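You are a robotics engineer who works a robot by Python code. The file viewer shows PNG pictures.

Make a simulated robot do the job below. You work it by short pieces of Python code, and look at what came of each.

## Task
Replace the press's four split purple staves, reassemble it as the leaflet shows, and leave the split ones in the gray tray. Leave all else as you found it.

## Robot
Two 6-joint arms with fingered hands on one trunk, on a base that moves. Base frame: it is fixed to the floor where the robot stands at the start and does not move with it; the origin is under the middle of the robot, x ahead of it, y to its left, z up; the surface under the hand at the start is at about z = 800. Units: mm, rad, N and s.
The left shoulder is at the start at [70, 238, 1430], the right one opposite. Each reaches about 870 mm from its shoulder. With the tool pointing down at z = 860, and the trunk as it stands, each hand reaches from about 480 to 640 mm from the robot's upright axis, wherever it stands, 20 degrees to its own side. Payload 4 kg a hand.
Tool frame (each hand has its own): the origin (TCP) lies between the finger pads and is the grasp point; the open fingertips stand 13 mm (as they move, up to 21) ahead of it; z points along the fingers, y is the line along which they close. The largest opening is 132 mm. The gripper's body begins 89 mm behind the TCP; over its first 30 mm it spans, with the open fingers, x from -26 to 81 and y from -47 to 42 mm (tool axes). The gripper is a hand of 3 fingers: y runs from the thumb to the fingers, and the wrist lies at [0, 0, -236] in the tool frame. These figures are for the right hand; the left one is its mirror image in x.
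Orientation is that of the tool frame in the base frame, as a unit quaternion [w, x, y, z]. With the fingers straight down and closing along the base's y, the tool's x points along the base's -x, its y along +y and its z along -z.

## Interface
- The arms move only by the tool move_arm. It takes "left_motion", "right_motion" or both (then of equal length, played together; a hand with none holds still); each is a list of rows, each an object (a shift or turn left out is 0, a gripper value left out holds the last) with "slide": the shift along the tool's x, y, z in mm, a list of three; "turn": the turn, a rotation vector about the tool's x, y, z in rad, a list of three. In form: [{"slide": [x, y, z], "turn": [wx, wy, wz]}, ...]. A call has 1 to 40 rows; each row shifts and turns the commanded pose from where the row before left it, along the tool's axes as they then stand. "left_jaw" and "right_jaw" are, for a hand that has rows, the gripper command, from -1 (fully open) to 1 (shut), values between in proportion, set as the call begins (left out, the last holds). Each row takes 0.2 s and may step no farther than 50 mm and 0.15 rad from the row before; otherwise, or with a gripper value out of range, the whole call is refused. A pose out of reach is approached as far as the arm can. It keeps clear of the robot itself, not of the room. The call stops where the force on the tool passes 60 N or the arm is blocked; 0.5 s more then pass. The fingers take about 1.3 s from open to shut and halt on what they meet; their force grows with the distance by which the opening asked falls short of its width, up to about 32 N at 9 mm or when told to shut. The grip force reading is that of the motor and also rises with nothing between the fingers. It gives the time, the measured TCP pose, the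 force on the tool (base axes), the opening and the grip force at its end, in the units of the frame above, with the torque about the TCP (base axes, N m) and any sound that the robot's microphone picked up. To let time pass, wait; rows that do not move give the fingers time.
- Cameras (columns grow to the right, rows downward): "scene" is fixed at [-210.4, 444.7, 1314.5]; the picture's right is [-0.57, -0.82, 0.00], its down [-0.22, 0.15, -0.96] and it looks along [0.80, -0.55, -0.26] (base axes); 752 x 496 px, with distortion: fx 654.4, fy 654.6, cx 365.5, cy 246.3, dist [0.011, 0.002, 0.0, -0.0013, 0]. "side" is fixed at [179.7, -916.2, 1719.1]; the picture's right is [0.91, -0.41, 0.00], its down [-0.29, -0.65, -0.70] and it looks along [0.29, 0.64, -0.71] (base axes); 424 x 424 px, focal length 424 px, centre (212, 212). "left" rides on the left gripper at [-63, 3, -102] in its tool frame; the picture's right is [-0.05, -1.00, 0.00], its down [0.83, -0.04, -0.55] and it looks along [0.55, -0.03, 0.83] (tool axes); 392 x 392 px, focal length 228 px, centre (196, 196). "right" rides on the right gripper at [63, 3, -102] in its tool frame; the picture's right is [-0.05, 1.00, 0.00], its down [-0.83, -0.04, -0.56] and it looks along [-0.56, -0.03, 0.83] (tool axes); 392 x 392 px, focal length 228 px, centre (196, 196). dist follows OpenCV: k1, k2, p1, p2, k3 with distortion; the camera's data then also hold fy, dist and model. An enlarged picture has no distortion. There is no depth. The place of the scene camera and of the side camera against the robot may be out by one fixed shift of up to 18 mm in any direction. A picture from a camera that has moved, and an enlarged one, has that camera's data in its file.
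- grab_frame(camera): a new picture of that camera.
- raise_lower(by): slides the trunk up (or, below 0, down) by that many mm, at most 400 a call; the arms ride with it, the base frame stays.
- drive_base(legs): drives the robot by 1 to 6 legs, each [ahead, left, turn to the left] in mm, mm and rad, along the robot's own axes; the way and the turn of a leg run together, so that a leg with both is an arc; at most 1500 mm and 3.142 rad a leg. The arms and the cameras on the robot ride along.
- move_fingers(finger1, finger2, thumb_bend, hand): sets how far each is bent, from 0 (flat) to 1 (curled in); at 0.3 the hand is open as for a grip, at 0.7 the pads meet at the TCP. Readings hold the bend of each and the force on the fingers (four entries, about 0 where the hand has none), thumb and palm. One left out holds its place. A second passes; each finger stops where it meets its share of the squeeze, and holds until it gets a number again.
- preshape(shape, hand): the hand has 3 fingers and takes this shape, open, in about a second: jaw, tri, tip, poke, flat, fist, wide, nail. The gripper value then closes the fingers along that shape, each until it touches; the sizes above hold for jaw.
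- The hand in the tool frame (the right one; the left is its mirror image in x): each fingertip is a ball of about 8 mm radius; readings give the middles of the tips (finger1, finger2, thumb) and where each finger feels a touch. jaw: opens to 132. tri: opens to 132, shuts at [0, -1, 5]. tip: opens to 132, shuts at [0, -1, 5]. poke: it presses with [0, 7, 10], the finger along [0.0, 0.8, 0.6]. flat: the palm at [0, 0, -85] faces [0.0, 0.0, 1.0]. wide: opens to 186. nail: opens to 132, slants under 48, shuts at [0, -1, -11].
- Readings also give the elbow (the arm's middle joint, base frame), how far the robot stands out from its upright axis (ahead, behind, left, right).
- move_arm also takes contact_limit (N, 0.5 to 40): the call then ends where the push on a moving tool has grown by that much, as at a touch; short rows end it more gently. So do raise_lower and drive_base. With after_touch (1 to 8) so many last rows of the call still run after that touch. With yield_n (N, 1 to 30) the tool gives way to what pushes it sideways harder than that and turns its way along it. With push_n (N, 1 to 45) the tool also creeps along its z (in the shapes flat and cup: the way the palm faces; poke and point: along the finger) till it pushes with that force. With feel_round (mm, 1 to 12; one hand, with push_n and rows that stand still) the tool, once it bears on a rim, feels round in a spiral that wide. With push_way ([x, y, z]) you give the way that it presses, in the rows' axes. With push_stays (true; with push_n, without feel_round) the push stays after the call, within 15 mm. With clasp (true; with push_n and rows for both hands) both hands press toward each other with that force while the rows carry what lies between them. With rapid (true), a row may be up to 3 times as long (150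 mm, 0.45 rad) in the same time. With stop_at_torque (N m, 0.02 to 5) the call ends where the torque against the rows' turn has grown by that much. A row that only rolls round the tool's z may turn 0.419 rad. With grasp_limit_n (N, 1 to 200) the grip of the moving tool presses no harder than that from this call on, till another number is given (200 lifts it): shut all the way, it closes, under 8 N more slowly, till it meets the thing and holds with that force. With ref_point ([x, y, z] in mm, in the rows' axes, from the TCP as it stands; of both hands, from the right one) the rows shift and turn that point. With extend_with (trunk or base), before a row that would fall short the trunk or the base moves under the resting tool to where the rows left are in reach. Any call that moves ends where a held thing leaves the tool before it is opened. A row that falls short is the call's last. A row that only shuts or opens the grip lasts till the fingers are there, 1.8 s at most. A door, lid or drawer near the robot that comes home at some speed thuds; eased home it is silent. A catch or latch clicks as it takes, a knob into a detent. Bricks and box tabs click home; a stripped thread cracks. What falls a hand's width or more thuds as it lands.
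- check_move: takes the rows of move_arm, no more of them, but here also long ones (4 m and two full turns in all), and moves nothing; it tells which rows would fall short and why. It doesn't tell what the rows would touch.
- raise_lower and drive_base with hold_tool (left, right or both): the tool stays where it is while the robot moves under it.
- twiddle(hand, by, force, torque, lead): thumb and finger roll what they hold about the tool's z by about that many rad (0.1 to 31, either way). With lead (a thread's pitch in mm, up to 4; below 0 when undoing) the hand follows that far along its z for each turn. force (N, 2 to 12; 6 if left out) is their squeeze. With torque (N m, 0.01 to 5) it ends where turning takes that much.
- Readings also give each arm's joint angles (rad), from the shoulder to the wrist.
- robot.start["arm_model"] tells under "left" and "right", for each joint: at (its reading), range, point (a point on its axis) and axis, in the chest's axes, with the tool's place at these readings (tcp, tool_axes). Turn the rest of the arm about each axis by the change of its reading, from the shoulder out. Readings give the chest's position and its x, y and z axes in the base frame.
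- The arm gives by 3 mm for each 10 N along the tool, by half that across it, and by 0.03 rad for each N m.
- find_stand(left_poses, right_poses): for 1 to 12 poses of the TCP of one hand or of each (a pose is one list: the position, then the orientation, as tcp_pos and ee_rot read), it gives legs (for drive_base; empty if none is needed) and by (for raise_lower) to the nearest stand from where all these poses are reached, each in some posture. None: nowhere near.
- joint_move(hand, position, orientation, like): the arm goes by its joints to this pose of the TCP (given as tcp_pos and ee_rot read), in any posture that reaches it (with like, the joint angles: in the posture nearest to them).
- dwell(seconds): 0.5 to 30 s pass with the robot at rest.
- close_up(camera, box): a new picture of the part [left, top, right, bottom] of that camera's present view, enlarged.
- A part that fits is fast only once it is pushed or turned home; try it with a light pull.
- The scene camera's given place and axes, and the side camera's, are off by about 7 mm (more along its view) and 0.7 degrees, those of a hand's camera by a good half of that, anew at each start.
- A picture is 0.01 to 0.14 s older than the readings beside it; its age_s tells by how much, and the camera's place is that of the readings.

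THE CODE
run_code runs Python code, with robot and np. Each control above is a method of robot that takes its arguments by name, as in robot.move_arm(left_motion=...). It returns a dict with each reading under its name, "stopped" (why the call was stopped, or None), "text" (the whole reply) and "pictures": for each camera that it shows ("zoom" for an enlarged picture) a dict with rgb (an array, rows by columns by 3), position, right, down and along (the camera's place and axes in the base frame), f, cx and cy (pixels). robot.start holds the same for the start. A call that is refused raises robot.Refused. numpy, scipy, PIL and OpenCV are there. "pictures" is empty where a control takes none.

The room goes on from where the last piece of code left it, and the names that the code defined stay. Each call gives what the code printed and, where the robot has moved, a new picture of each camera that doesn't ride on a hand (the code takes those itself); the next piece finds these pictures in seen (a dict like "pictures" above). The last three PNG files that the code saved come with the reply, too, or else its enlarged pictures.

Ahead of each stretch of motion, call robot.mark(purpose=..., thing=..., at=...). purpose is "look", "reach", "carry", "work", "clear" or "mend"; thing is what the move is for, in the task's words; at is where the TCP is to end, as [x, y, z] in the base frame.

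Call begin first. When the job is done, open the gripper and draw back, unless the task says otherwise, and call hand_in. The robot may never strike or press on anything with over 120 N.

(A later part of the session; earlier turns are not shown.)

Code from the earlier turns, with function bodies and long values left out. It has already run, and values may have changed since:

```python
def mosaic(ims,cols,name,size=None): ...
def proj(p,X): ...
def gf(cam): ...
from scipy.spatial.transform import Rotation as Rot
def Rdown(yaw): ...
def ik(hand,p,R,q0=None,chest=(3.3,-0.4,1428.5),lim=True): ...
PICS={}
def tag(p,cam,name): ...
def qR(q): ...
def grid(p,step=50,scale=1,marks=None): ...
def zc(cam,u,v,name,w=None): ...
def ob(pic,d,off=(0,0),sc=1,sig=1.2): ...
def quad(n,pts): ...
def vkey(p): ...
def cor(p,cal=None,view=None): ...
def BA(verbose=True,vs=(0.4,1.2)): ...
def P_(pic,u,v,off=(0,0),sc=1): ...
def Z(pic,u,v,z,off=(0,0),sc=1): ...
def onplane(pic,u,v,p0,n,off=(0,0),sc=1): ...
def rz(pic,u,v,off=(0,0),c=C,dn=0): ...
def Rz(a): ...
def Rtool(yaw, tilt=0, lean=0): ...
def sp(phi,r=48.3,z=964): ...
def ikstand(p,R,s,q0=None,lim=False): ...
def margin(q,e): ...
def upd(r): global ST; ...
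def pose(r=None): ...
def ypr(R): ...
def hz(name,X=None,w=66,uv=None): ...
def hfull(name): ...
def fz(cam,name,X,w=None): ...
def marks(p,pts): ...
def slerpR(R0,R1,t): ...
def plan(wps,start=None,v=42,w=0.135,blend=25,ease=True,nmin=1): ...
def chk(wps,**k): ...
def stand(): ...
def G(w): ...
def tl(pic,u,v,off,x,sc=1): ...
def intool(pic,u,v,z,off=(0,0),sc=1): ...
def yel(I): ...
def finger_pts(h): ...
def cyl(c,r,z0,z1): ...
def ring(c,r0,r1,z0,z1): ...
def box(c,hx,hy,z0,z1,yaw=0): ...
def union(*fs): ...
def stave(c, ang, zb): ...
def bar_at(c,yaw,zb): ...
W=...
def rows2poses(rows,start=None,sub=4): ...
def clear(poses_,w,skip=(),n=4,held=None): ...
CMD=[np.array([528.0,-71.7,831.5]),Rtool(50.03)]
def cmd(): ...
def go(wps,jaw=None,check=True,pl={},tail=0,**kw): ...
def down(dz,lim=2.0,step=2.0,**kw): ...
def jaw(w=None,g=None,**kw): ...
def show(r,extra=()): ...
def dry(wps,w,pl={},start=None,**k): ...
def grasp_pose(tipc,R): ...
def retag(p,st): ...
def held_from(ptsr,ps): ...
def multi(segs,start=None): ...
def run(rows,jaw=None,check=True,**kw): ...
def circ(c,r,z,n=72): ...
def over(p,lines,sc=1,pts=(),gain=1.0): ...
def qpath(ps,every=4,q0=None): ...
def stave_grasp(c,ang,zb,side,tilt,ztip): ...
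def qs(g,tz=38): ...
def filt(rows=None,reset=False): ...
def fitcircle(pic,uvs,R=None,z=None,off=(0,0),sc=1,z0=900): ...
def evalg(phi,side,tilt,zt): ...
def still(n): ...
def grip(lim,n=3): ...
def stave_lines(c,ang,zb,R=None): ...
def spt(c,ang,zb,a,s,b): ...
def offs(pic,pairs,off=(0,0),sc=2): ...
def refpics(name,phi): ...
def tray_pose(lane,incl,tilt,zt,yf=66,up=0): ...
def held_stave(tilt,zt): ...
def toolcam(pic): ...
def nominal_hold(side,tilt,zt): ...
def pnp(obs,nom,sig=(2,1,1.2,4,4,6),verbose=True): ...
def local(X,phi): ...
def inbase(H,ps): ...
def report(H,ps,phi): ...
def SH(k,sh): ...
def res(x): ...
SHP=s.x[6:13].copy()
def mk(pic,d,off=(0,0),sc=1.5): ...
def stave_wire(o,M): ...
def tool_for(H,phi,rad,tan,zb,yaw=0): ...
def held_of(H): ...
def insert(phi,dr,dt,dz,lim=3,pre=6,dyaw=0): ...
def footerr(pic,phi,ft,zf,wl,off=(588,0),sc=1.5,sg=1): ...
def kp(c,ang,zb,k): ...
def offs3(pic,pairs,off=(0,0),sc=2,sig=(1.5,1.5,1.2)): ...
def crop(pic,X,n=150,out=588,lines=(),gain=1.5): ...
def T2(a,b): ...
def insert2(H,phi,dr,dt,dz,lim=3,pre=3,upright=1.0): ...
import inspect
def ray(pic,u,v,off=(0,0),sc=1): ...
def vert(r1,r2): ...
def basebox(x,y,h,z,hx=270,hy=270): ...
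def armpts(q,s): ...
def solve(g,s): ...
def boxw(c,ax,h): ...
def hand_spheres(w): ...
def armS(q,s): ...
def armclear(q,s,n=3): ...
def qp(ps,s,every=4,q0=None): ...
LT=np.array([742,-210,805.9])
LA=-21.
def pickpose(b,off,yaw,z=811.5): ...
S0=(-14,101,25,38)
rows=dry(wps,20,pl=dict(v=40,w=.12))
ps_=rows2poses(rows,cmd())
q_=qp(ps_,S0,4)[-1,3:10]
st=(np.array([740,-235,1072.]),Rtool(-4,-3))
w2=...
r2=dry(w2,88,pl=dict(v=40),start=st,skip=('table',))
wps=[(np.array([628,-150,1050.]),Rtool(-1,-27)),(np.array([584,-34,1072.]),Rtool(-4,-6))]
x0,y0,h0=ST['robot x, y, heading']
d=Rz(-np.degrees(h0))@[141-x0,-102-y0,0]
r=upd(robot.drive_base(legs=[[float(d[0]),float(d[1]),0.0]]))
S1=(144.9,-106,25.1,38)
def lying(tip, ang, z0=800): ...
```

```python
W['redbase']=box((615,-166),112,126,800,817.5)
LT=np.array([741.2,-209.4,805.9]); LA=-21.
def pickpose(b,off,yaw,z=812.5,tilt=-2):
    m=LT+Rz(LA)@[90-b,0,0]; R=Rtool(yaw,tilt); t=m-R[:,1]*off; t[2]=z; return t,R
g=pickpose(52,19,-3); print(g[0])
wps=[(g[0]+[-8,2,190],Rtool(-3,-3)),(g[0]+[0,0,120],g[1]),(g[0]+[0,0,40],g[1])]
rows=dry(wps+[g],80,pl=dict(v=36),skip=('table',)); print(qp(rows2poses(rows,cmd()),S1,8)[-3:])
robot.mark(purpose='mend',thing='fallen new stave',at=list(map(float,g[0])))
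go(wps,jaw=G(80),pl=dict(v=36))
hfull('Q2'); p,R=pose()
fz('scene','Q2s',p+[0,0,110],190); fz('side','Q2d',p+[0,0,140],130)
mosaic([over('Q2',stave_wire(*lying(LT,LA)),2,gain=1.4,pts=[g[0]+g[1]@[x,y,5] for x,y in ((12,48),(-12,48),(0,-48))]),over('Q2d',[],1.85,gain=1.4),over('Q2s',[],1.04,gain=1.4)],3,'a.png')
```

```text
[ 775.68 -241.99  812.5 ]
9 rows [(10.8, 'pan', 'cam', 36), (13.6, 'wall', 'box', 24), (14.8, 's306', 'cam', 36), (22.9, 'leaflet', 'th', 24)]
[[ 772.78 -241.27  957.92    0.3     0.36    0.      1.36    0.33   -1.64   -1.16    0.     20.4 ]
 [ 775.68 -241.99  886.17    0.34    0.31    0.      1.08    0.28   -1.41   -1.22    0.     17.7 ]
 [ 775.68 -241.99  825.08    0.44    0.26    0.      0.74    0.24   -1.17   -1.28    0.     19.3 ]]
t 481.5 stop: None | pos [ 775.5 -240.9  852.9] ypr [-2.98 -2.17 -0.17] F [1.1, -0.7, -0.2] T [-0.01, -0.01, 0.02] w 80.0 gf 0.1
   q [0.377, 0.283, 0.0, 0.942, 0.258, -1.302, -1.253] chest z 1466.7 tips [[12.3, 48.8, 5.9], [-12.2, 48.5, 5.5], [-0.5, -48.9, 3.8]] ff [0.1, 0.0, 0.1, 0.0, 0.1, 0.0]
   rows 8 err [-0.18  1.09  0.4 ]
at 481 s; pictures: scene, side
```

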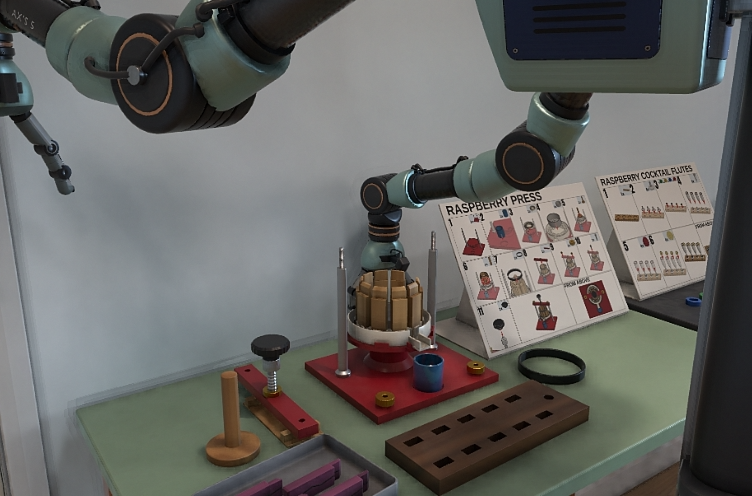

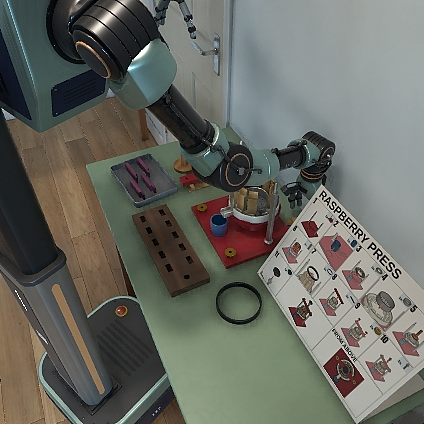

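View /workdir/runs/start0/a.png

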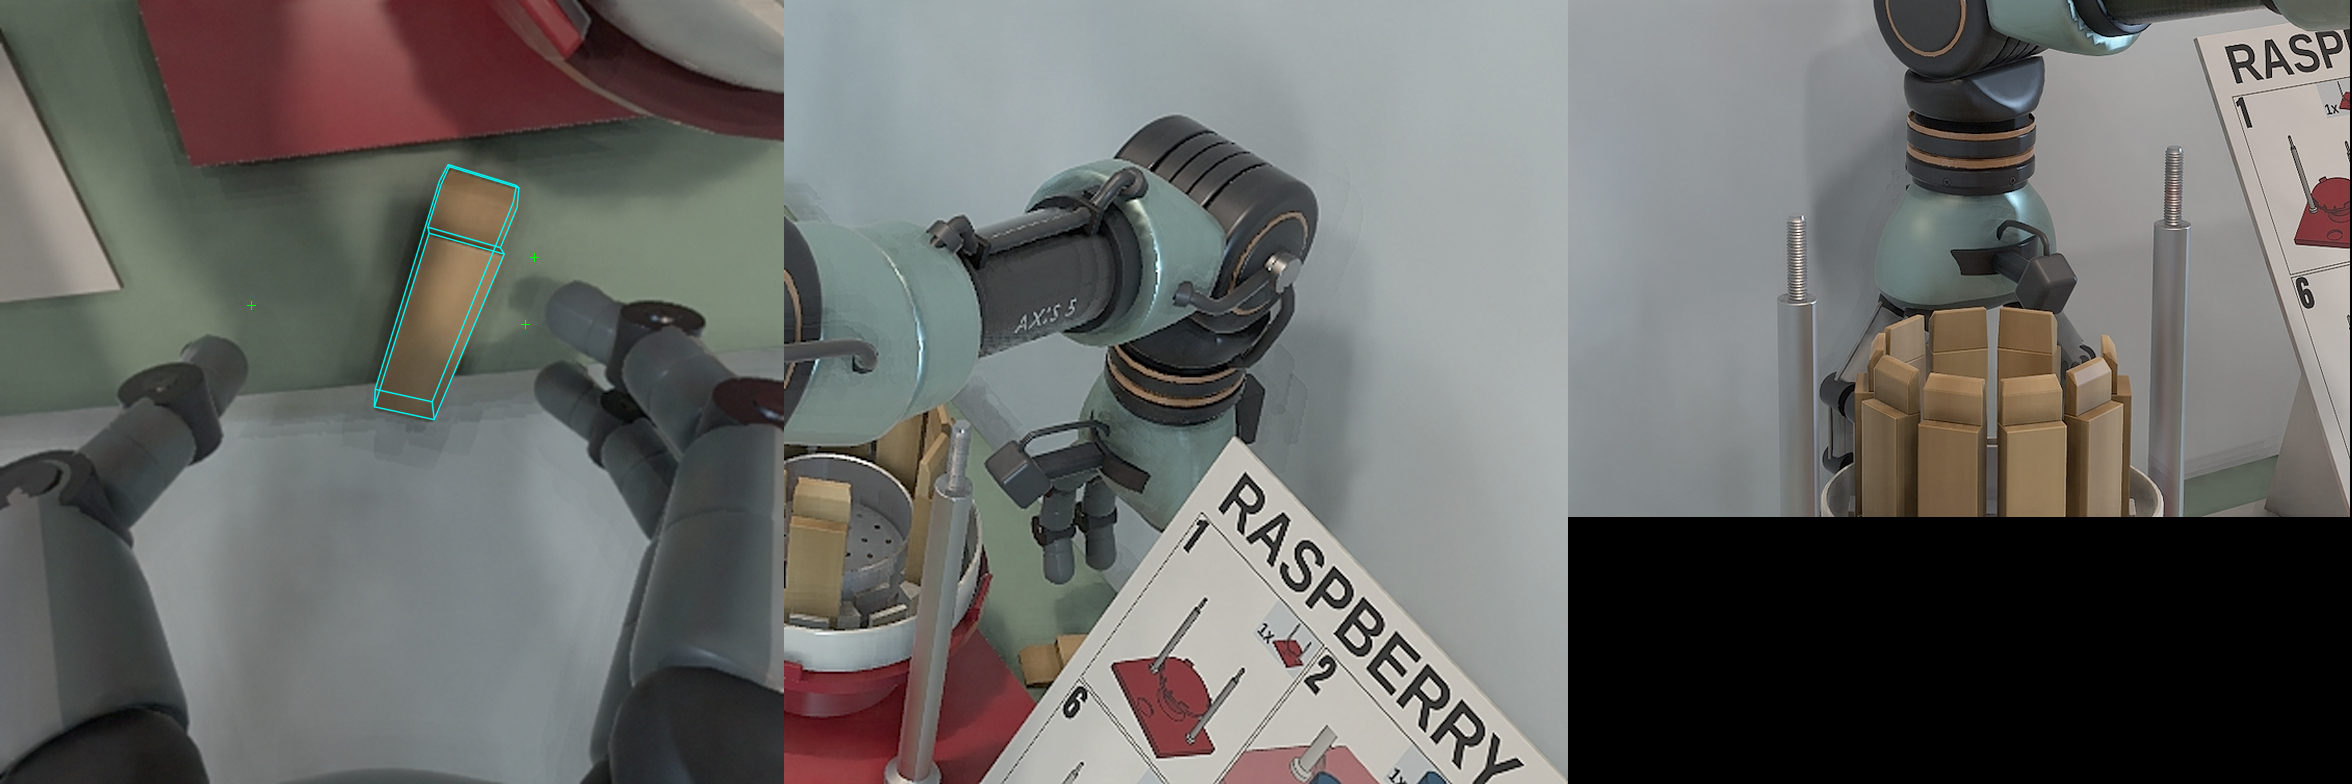

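```python
p,R=cmd()
rows=multi([([(g[0]+[0,0,8],g[1])],dict(v=8,ease=False)),([(g[0]+[0,0,-1.5],g[1])],dict(v=2.5,ease=False))])
r=upd(robot.move_arm(right_motion=rows,contact_limit=3)); show(r)
if r['stopped']: CMD[0]=np.r_[g[0][:2],pose()[0][2]]; CMD[1]=g[1]; filt()
else: filt(rows)
hfull('Q3'); p,R=pose(); fz('side','Q3d',p+[-40,0,80],100); fz('scene','Q3s',p+[-80,0,190],150)
mosaic([over('Q3',stave_wire(*lying(LT,LA)),2,gain=1.5),over('Q3d',[],1.85,gain=1.4),over('Q3s',[],1.04,gain=1.4)],3,'q3.png')
```

```text
t 484.1 stop: stopped in row 9 (right hand): the force on the tool changed by as much as was asked; the commanded pose now lies on the row's line, as far along as the tool got | pos [ 776.9 -243.1  815.3] ypr [-2.98 -2.17 -0.17] F [0.1, -0.5, 0.7] T [0.02, 0.0, 0.01] w 80.2 gf 0.1
   q [0.461, 0.258, 0.0, 0.688, 0.243, -1.133, -1.299] chest z 1466.7 tips [[11.4, 48.3, 4.6], [-12.2, 48.5, 5.5], [-0.5, -48.9, 3.8]] ff [0.1, 0.0, 0.0, 0.0, 0.1, 0.0]
at 484 s; pictures: scene, side
```

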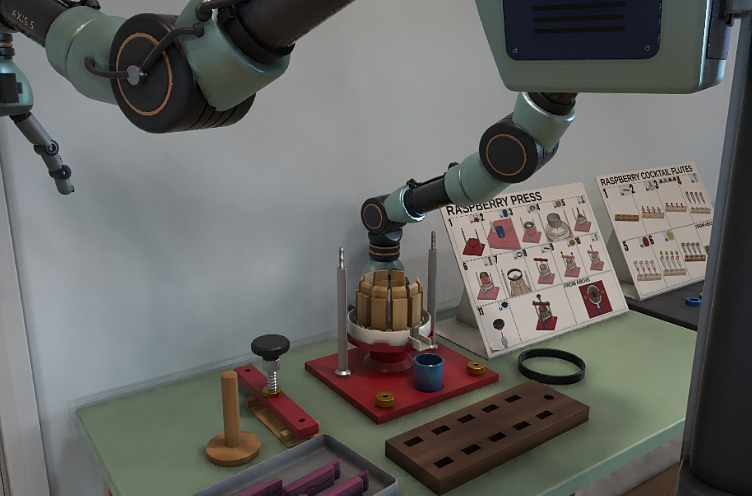

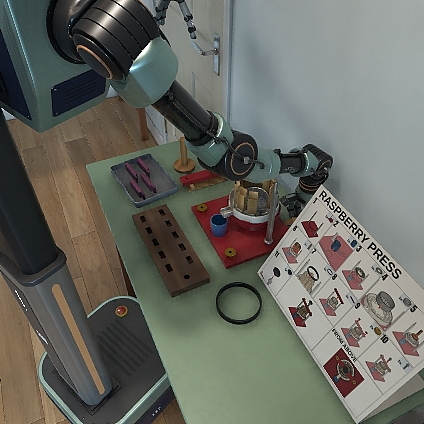

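View /workdir/runs/start0/q3.png

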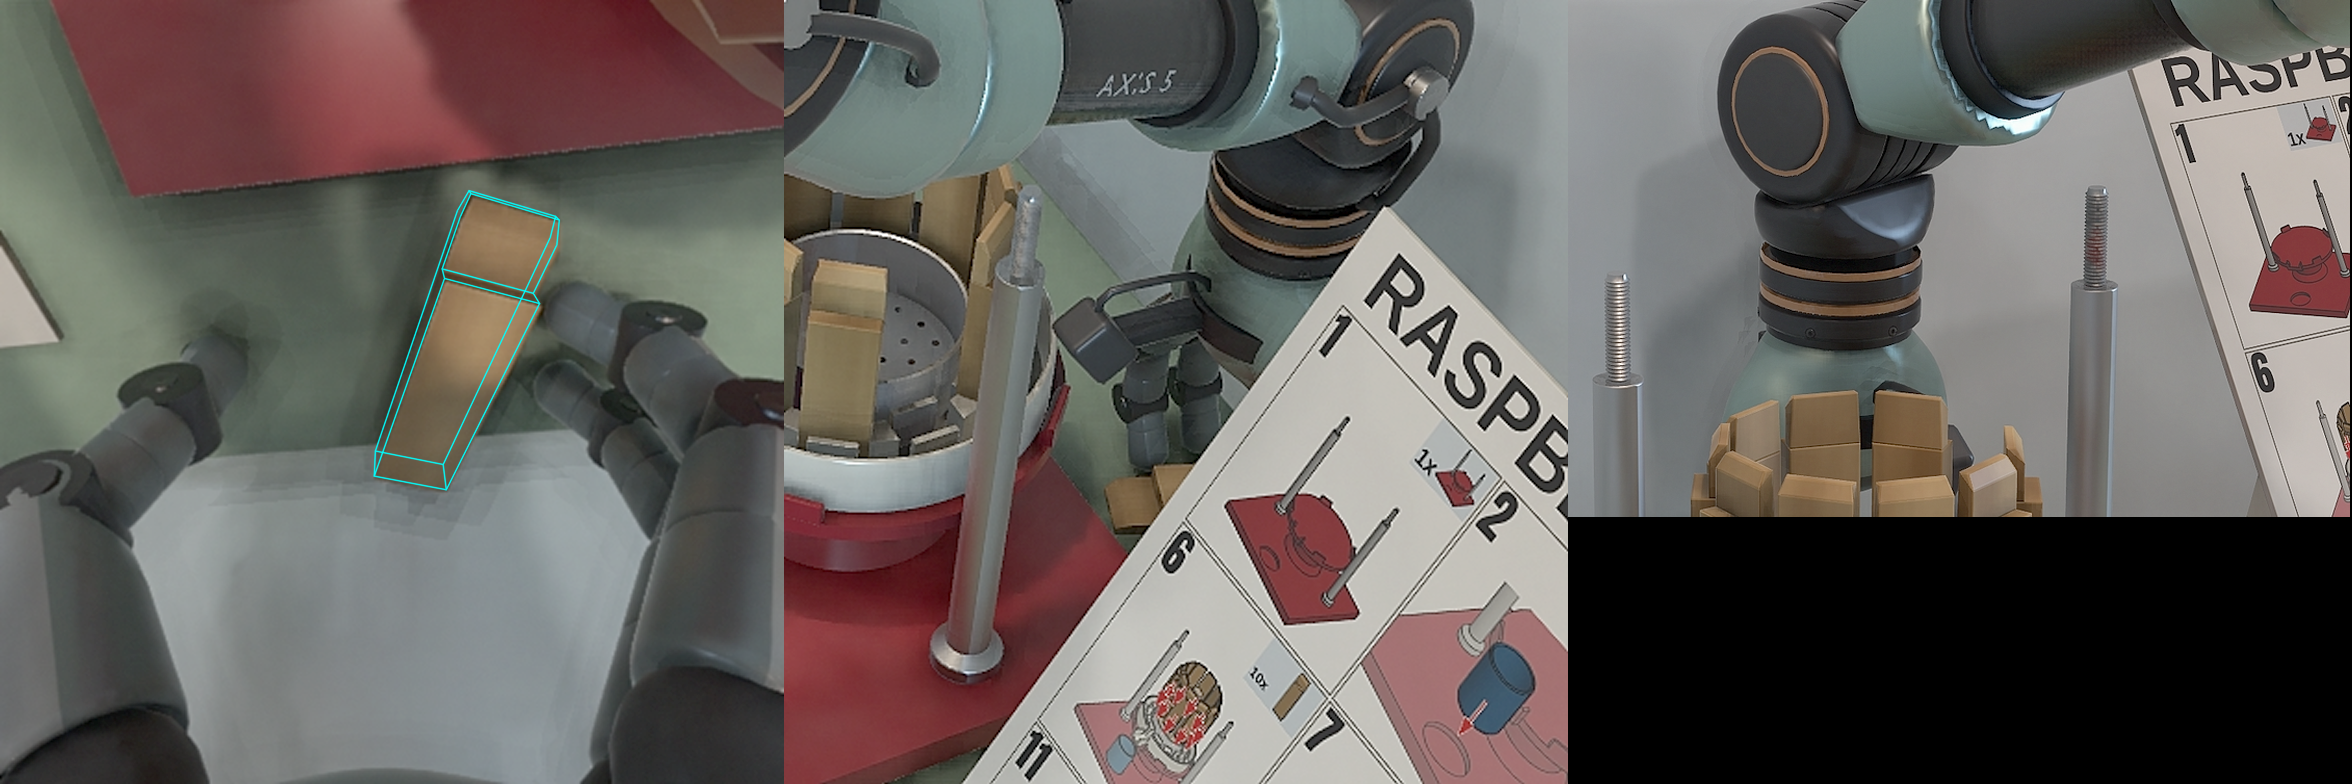

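```python
p,R=cmd(); print(p)
go([(np.array([779.0,-242.5,814.3]),Rtool(-3,-1.3,-0.5))],jaw=G(33),pl=dict(v=3,ease=False,nmin=2),tail=3,grasp_limit_n=7)
hfull('Q4'); hz('Q4a',uv=(196,175),w=170)
mosaic([over('Q4',[],2,gain=1.6),over('Q4a',[],2,gain=1.6)],2,'q4.png')
```

```text
[ 776.21 -242.47  815.3 ]
t 486.0 stop: stopped in row 5 (right hand): the held thing left the tool; the commanded pose is now the measured one | pos [ 778.3 -243.3  814.9] ypr [-3.1  -1.14 -0.26] F [0.9, -0.2, 3.3] T [-0.05, 0.02, 0.02] w 32.5 gf 0.1
   q [0.51, 0.258, 0.0, 0.604, 0.246, -1.117, -1.319] chest z 1466.8 tips [[12.1, 23.7, 4.5], [-11.0, 24.9, 4.8], [-0.1, -25.6, 4.3]] ff [1.0, 0.1, 0.0, 0.1, 1.2, 0.1]
    right_mean force : [-0.04, 0.31, 1.89]
    right_touch : [[16.3, 22.3, 13.5], None, [5.1, -28.8, 14.0]]
   rows 5 err [-0.7 -0.8  0.6]
at 486 s; pictures: scene, side, q4.png
```

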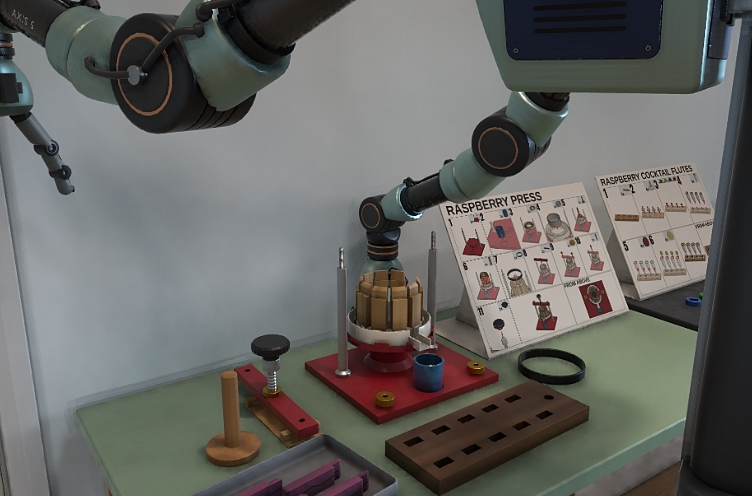

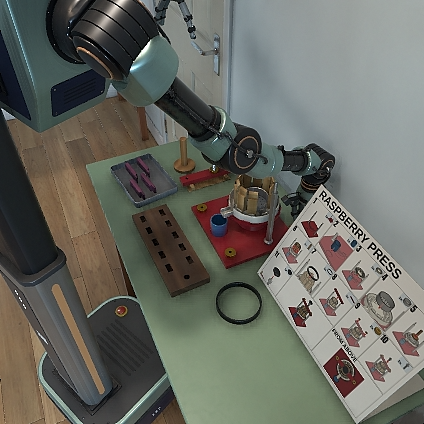

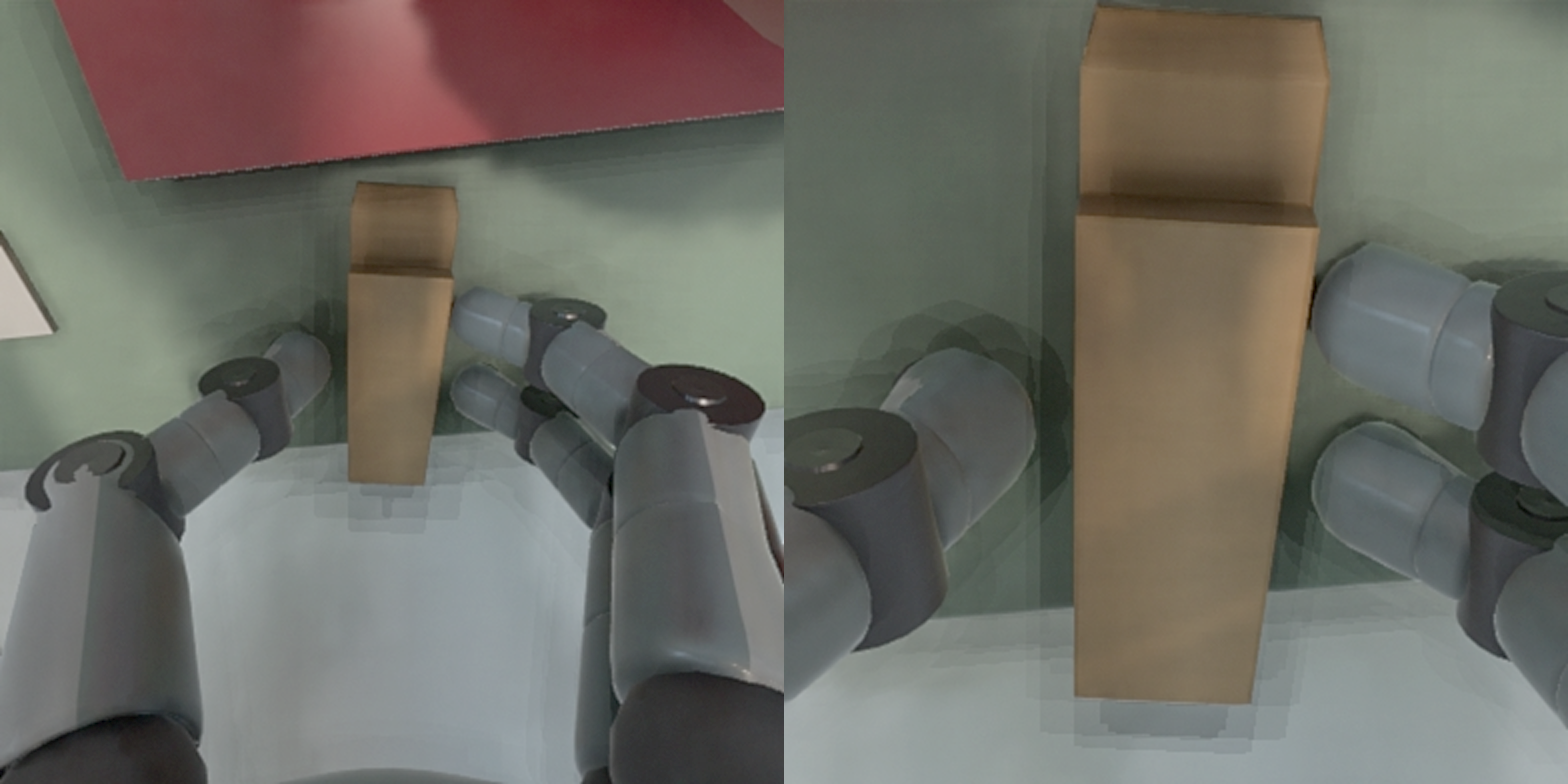

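View /workdir/runs/start0/q4.png

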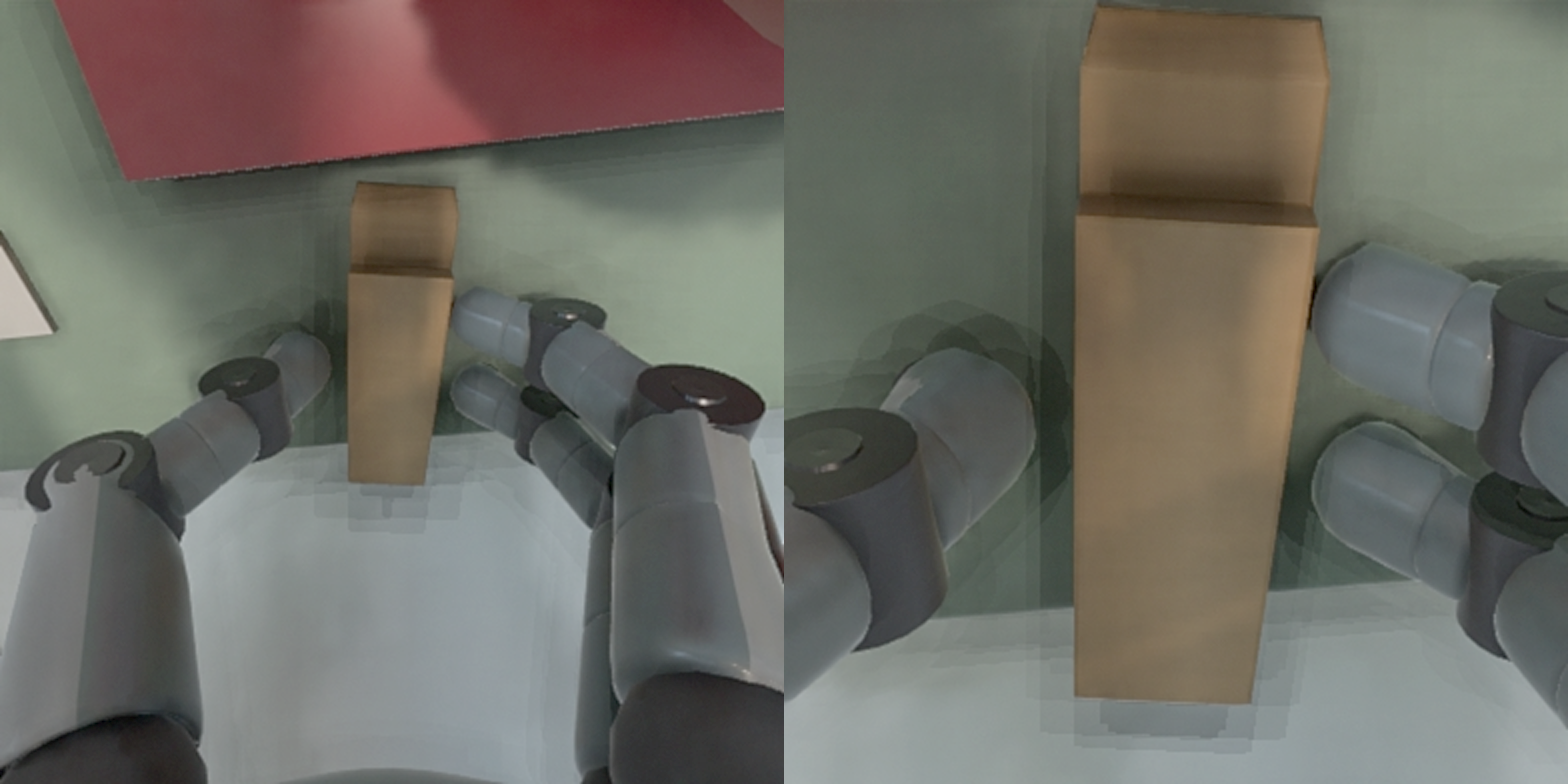

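```python
r=upd(robot.move_arm(right_motion=still(4),right_jaw=1,grasp_limit_n=9,push_n=3)); show(r); filt(reset=True)
hz('Q5a',uv=(196,175),w=170); hz('Q5b',uv=(196,175),w=80)
mosaic([over('Q5a',[],2,gain=1.6),over('Q5b',[],2,gain=1.6)],2,'q5.png')
```

```text
t 487.3 stop: None | pos [ 778.5 -243.1  814.7] ypr [-3.1  -1.02 -0.26] F [-0.9, -0.6, 1.1] T [0.0, 0.02, 0.01] w 21.8 gf 9.3
   q [0.511, 0.258, 0.0, 0.602, 0.246, -1.117, -1.319] chest z 1466.7 tips [[12.4, 19.1, 5.6], [-11.9, 17.4, 5.4], [0.9, -18.6, 4.1]] ff [5.4, 3.8, 0.1, 0.1, 8.3, 0.1]
    right_mean force : [-0.09, -0.53, 2.86]
    right_touch : [[12.3, 14.6, 7.9], [-11.1, 12.1, 4.9], [-0.4, -12.9, 4.0]]
at 487 s; pictures: scene, side, q5.png
```

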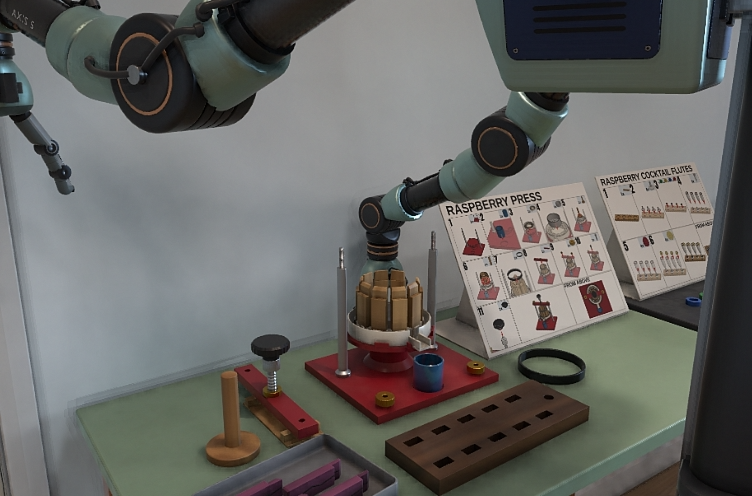

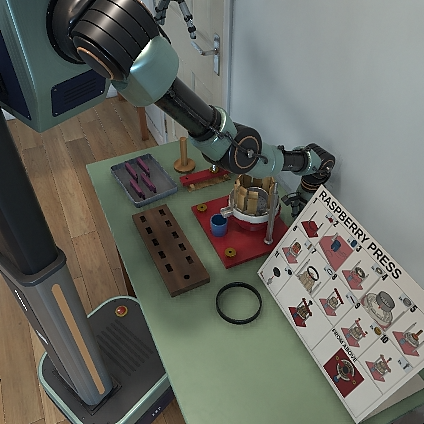

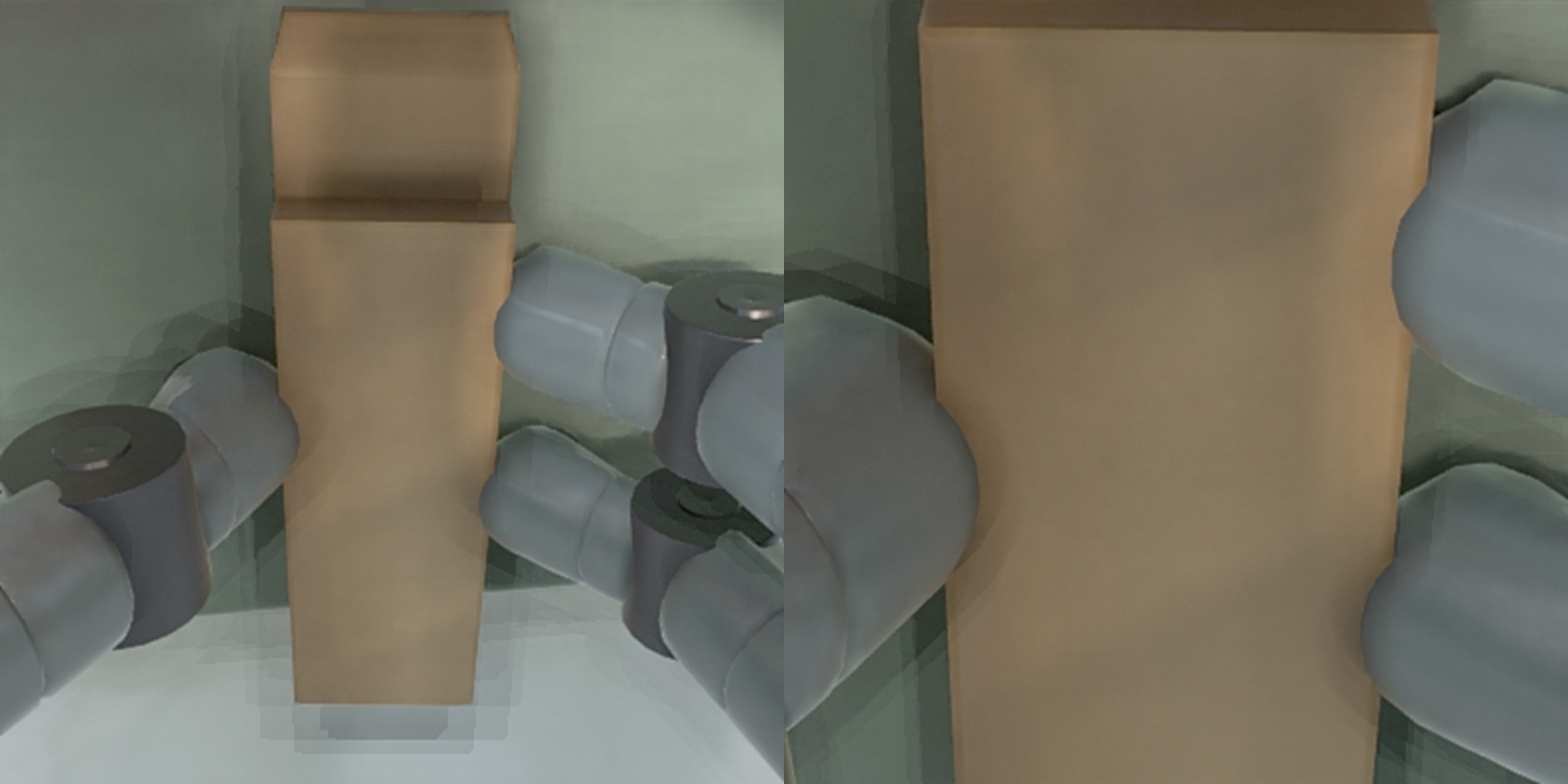

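```python
p,R=cmd()
robot.mark(purpose='mend',thing='fallen new stave',at=[776,-243,827])
go([(p+[-1.5,0,12],R)],pl=dict(v=5,ease=False),tail=3)
hz('Q6a',uv=(196,175),w=170); hz('Q6b',uv=(196,175),w=80)
fz('side','Q6d',pose()[0]+[-20,0,10],50)
mosaic([over('Q6a',[],2,gain=1.6),over('Q6b',[],2,gain=1.6),over('Q6d',[],1.85,gain=1.6)],3,'q6.png')
```

```text
t 488.7 stop: None | pos [ 777.9 -243.3  825.6] ypr [-3.1  -1.14 -0.26] F [-0.1, 0.9, 0.2] T [-0.01, -0.02, -0.02] w 20.8 gf 9.0
   q [0.459, 0.267, 0.0, 0.724, 0.253, -1.185, -1.299] chest z 1466.7 tips [[12.4, 19.1, 5.6], [-11.8, 17.1, 5.6], [0.9, -18.6, 4.1]] ff [4.0, 4.3, 0.0, 0.0, 8.0, 0.1]
    right_mean force : [0.1, 0.03, -0.01]
    right_touch : [[11.7, 13.3, 4.6], [-10.5, 12.1, 4.8], [0.2, -12.5, 4.0]]
   rows 6 err [ 0.9 -0.2 -1.1]
at 489 s; pictures: scene, side
```

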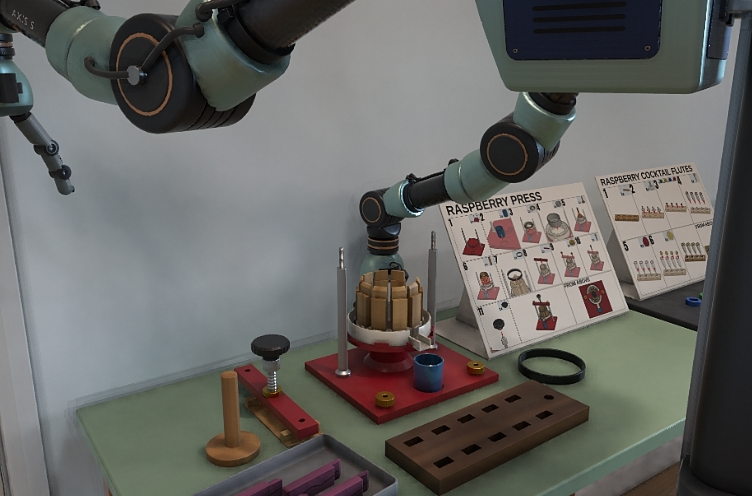

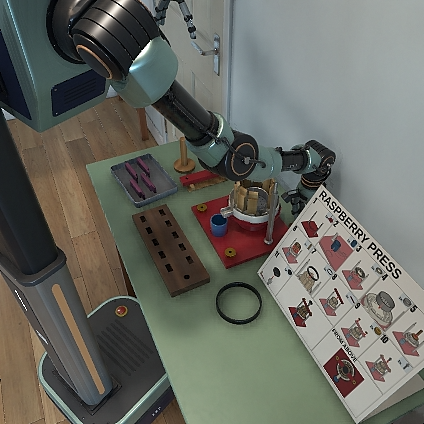

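View /workdir/runs/start0/q6.png

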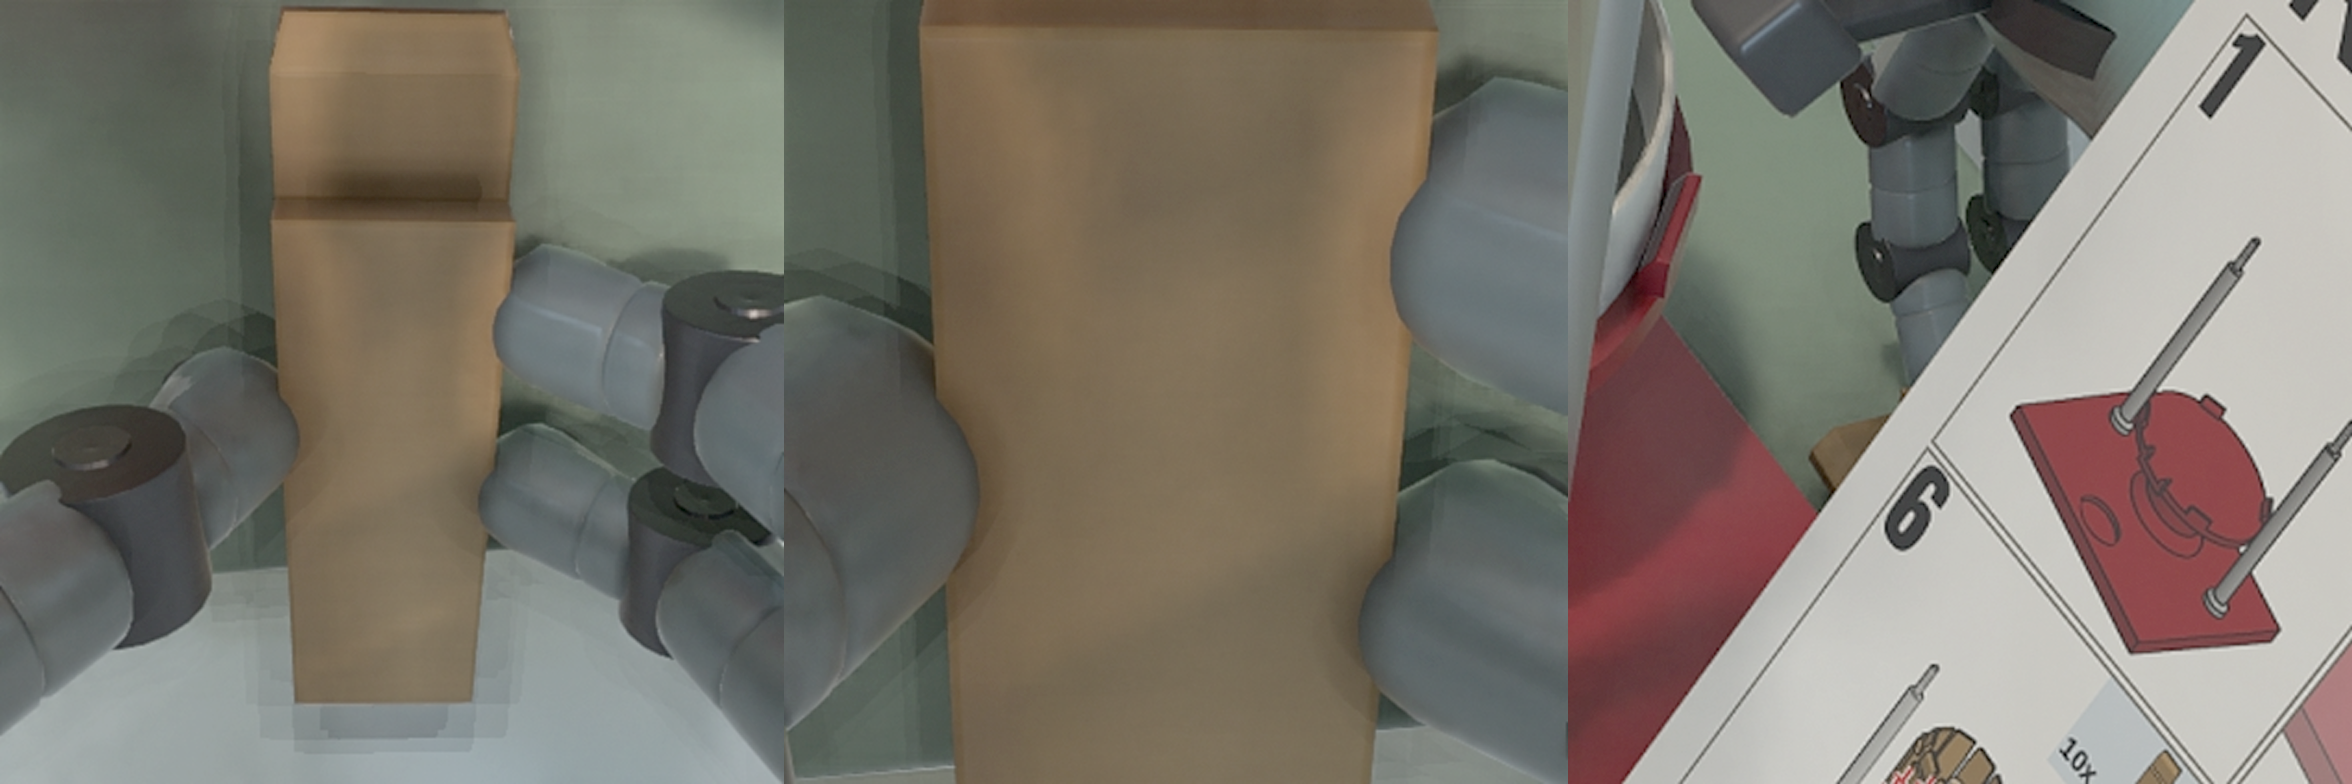

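```python
print(SHP)
# pose of the stave in the tool frame from the hand picture
Mn=np.c_[[0,0,-1.],np.cross([1.,0,0],[0,0,-1.]),[1.,0,0]]; nomW=(np.array([-50,0,8.]),Mn); print(Mn)
def uvs(pic,H,X): return (proj(toolcam(pic),H[0]+H[1]@np.array(X,float))+.5)*2-.5
for X in [(5.9,12.4,72),(5.9,-12.4,72),(5.9,12.4,2),(5.9,-12.4,2),(-2.8,11.3,90),(-2.8,-11.3,90),(-.25,12.4,85)]: print(X,uvs('Q6a',nomW,X))
n_=np.array([1,0,-1.])/2**.5
A_=(np.array([584,-34,1072.]),Rtool(-4,-6)); Rf=Rtool(182.3,89)
rv=Rot.from_matrix(Rf@A_[1].T).as_rotvec(); th=np.linalg.norm(rv); print(rv,th)
for rv_ in (rv,-rv/th*(2*np.pi-th)):
    Rr=lambda f: Rot.from_rotvec(rv_*f).as_matrix()@A_[1]
    wps=[(np.array([500,-60,1040.]),Rr(.15)),(np.array([440,-100,990.]),Rr(.45)),(np.array([420,-160,930.]),Rr(.8)),(np.array([417.6,-186.3,895.]),Rr(1))]
    rows=dry(wps,22,start=A_,pl=dict(v=35,w=.13)); print(qp(rows2poses(rows,A_),S0,12,[.225,.466,0,1.83,.44,-1.93,-.96]))
```

```text
[ 5.91 12.38 72.   90.03 11.33  2.14 85.02]
[[ 0. -0.  1.]
 [ 0.  1.  0.]
 [-1.  0.  0.]]
(5.9, 12.4, 72) [498.94 242.58]
(5.9, -12.4, 72) [261.76 253.35]
(5.9, 12.4, 2) [495.08 717.94]
(5.9, -12.4, 2) [319.99 723.42]
(-2.8, 11.3, 90) [482.59  41.49]
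(-2.8, -11.3, 90) [260.78  52.9 ]
(-0.25, 12.4, 85) [495.11  98.34]
[ 2.26 -0.03 -2.07] 3.067327981705185
26 rows [(41.2, 'rack', 'box', 104), (49.8, 'table', 'box', 104), (61.9, 'postL', 'thtip', 0), (93.6, 'cup', 'thtip', 104)]
[[ 584.    -34.   1072.      0.24    0.47    0.      1.79    0.44   -1.92   -0.98    0.    220.8 ]
 [ 530.07  -50.69 1051.45   -0.1     0.79    0.      1.99    0.86   -1.55   -0.55    0.    236.6 ]
 [ 486.15  -69.24 1028.46   -0.72    1.45    0.      2.07    1.15   -0.54   -0.03    0.    246.9 ]
 [ 461.56  -85.63 1007.97   -1.07    1.57    0.      1.99   -1.27   -0.12    2.64    9.24  244.2 ]
 [ 439.42 -102.68  987.39   -1.04    1.16    0.      1.89   -2.45   -0.24    3.74    0.    262.5 ]
 [ 432.11 -123.68  966.32   -0.93    0.8     0.      1.69   -2.86   -0.46    4.18    0.    204.3 ]
 [ 425.09 -144.76  945.25   -0.83    0.57    0.      1.48   -2.86   -0.7     4.32    0.    154.7 ]
 [ 419.6  -164.48  924.05   -0.72    0.39    0.      1.27   -2.77   -0.89    4.44    0.    106.1 ]
 [ 418.12 -180.64  902.53   -0.6     0.27    0.      1.1    -2.61   -1.02    4.57    0.     69.2 ]]
27 rows [(41.2, 'rack', 'box', 108), (49.8, 'table', 'box', 108), (61.9, 'postL', 'thtip', 0), (93.7, 'cup', 'thtip', 108)]
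[[ 584.    -34.   1072.      0.24    0.47    0.      1.79    0.44   -1.92   -0.98    0.    220.8 ]
 [ 532.19  -50.04 1052.26    0.1     0.33    0.      1.94    0.1    -2.02   -1.26    0.    246.2 ]
 [ 487.87  -68.08 1029.89   -0.06    0.08    0.      2.02   -0.43   -1.93   -1.71    0.    262.4 ]
 [ 464.25  -83.83 1010.21   -0.22   -0.12    0.      2.     -0.85   -1.64   -2.01    0.    274.2 ]
 [ 441.47  -99.8   990.5    -0.4    -0.23    0.      1.93   -1.17   -1.32   -2.11    0.    242.4 ]
 [ 433.43 -119.71  970.29   -0.51   -0.19    0.      1.8    -1.44   -1.1    -2.06    0.    188.9 ]
 [ 426.68 -139.95  950.05   -0.58   -0.09    0.      1.63   -1.74   -0.99   -1.94    0.    143.5 ]
 [ 420.28 -159.88  929.77   -0.61    0.03    0.      1.43   -2.05   -0.97   -1.8     0.     96.  ]
 [ 418.56 -175.69  909.12   -0.6     0.15    0.      1.21   -2.35   -1.     -1.7     0.     66.8 ]
 [ 417.59 -186.3   895.     -0.57    0.23    0.      1.05   -2.55   -1.05   -1.66    0.     57.8 ]]
at 489 s; pictures: none, as the robot has not moved
```

```python
def fitW(pic,d,sc=2,off=(0,0),nom=None):
    return pnp([(pic,X,uv,off,sc) for X,uv in d],nom or nomW,sig=(1.5,3,5,4,4,3))
HW=fitW('Q6a',[((5.9,12.4,72),(515,221)),((5.9,-12.4,72),(272,219)),((5.9,12.4,2.1),(473,703)),((5.9,-12.4,2.1),(294,702)),((-.25,12.4,85),(519,73)),((-.25,-12.4,85),(269,72)),((-2.8,11.3,90),(510,16)),((-2.8,-11.3,90),(279,15))])
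print(HW)
heldW=held_of(HW)
p,R=cmd()
wps=[(p+[-3,0,60],R),(np.array([768,-241,985.]),Rtool(-4,-3)),(np.array([738,-239,1068.]),Rtool(-4,-10))]
rows=dry(wps,22,pl=dict(v=30),held=heldW); print(qp(rows2poses(rows,cmd()),S1,8))
robot.mark(purpose='mend',thing='fallen new stave',at=[738,-239,1068])
go(wps,pl=dict(v=30))
hz('Q7a',uv=(196,175),w=170)
d_=np.abs(PICS['Q7a']['rgb'].astype(int)-PICS['Q6a']['rgb']).mean(2)
mosaic([over('Q7a',stave_wire(*inbase(HW,pose())),2,gain=1.6)],1,'q7.png')
```

```text
dev(a,s,b,rx,ry,rz) [ 0.58  0.62  3.24 -3.8   0.95  1.35] sd [0.4  0.08 0.15 0.16 0.34 0.79] res [[-0.3, 0.6], [-0.2, 0.4], [-0.2, -0.3], [0.8, 0.4], [-0.4, 0.8], [0.5, -0.4], [-0.7, -0.3], [0.8, -1.5]]
(array([-46.62,  -3.37,   8.36]), array([[-0.02, -0.07,  1.  ],
       [ 0.02,  1.  ,  0.07],
       [-1.  ,  0.02, -0.02]]))
10 rows [(7.8, 'wall', 'held', 0), (10.9, 'redbase', 'held', 0), (12.1, 'table', 'held', 0), (17.8, 's306', 'cam', 4)]
[[ 777.46 -243.2   826.13    0.47    0.27    0.      0.7     0.26   -1.18   -1.3     0.     14.3 ]
 [ 775.48 -243.2   865.8     0.38    0.3     0.      0.96    0.28   -1.35   -1.25    0.     14.9 ]
 [ 771.95 -242.35  924.52    0.31    0.34    0.      1.24    0.31   -1.54   -1.18    0.     19.8 ]
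 [ 766.57 -241.03  983.05    0.27    0.38    0.      1.47    0.35   -1.7    -1.11    0.     29.7 ]
 [ 748.5  -239.7  1038.96    0.2     0.43    0.      1.74    0.38   -1.82   -1.01    0.     63.3 ]
 [ 738.   -239.   1068.      0.17    0.46    0.      1.87    0.4    -1.87   -0.96    0.     83.  ]]
t 491.2 stop: None | pos [ 736.6 -237.4 1068. ] ypr [ -3.8  -10.45  -0.  ] F [0.2, 0.5, -0.4] T [0.0, 0.03, -0.01] w 21.0 gf 9.3
   q [0.173, 0.459, 0.0, 1.883, 0.393, -1.873, -0.962] chest z 1466.7 tips [[12.4, 19.1, 5.6], [-11.8, 17.1, 5.6], [0.9, -18.6, 4.1]] ff [4.0, 4.2, 0.0, 0.0, 8.1, 0.0]
    right_touch : [[12.3, 13.1, 5.0], [-11.3, 11.0, 5.1], [0.1, -13.0, 3.7]]
   rows 10 err [-1.4  1.6  0. ]
at 491 s; pictures: scene, side, q7.png
```

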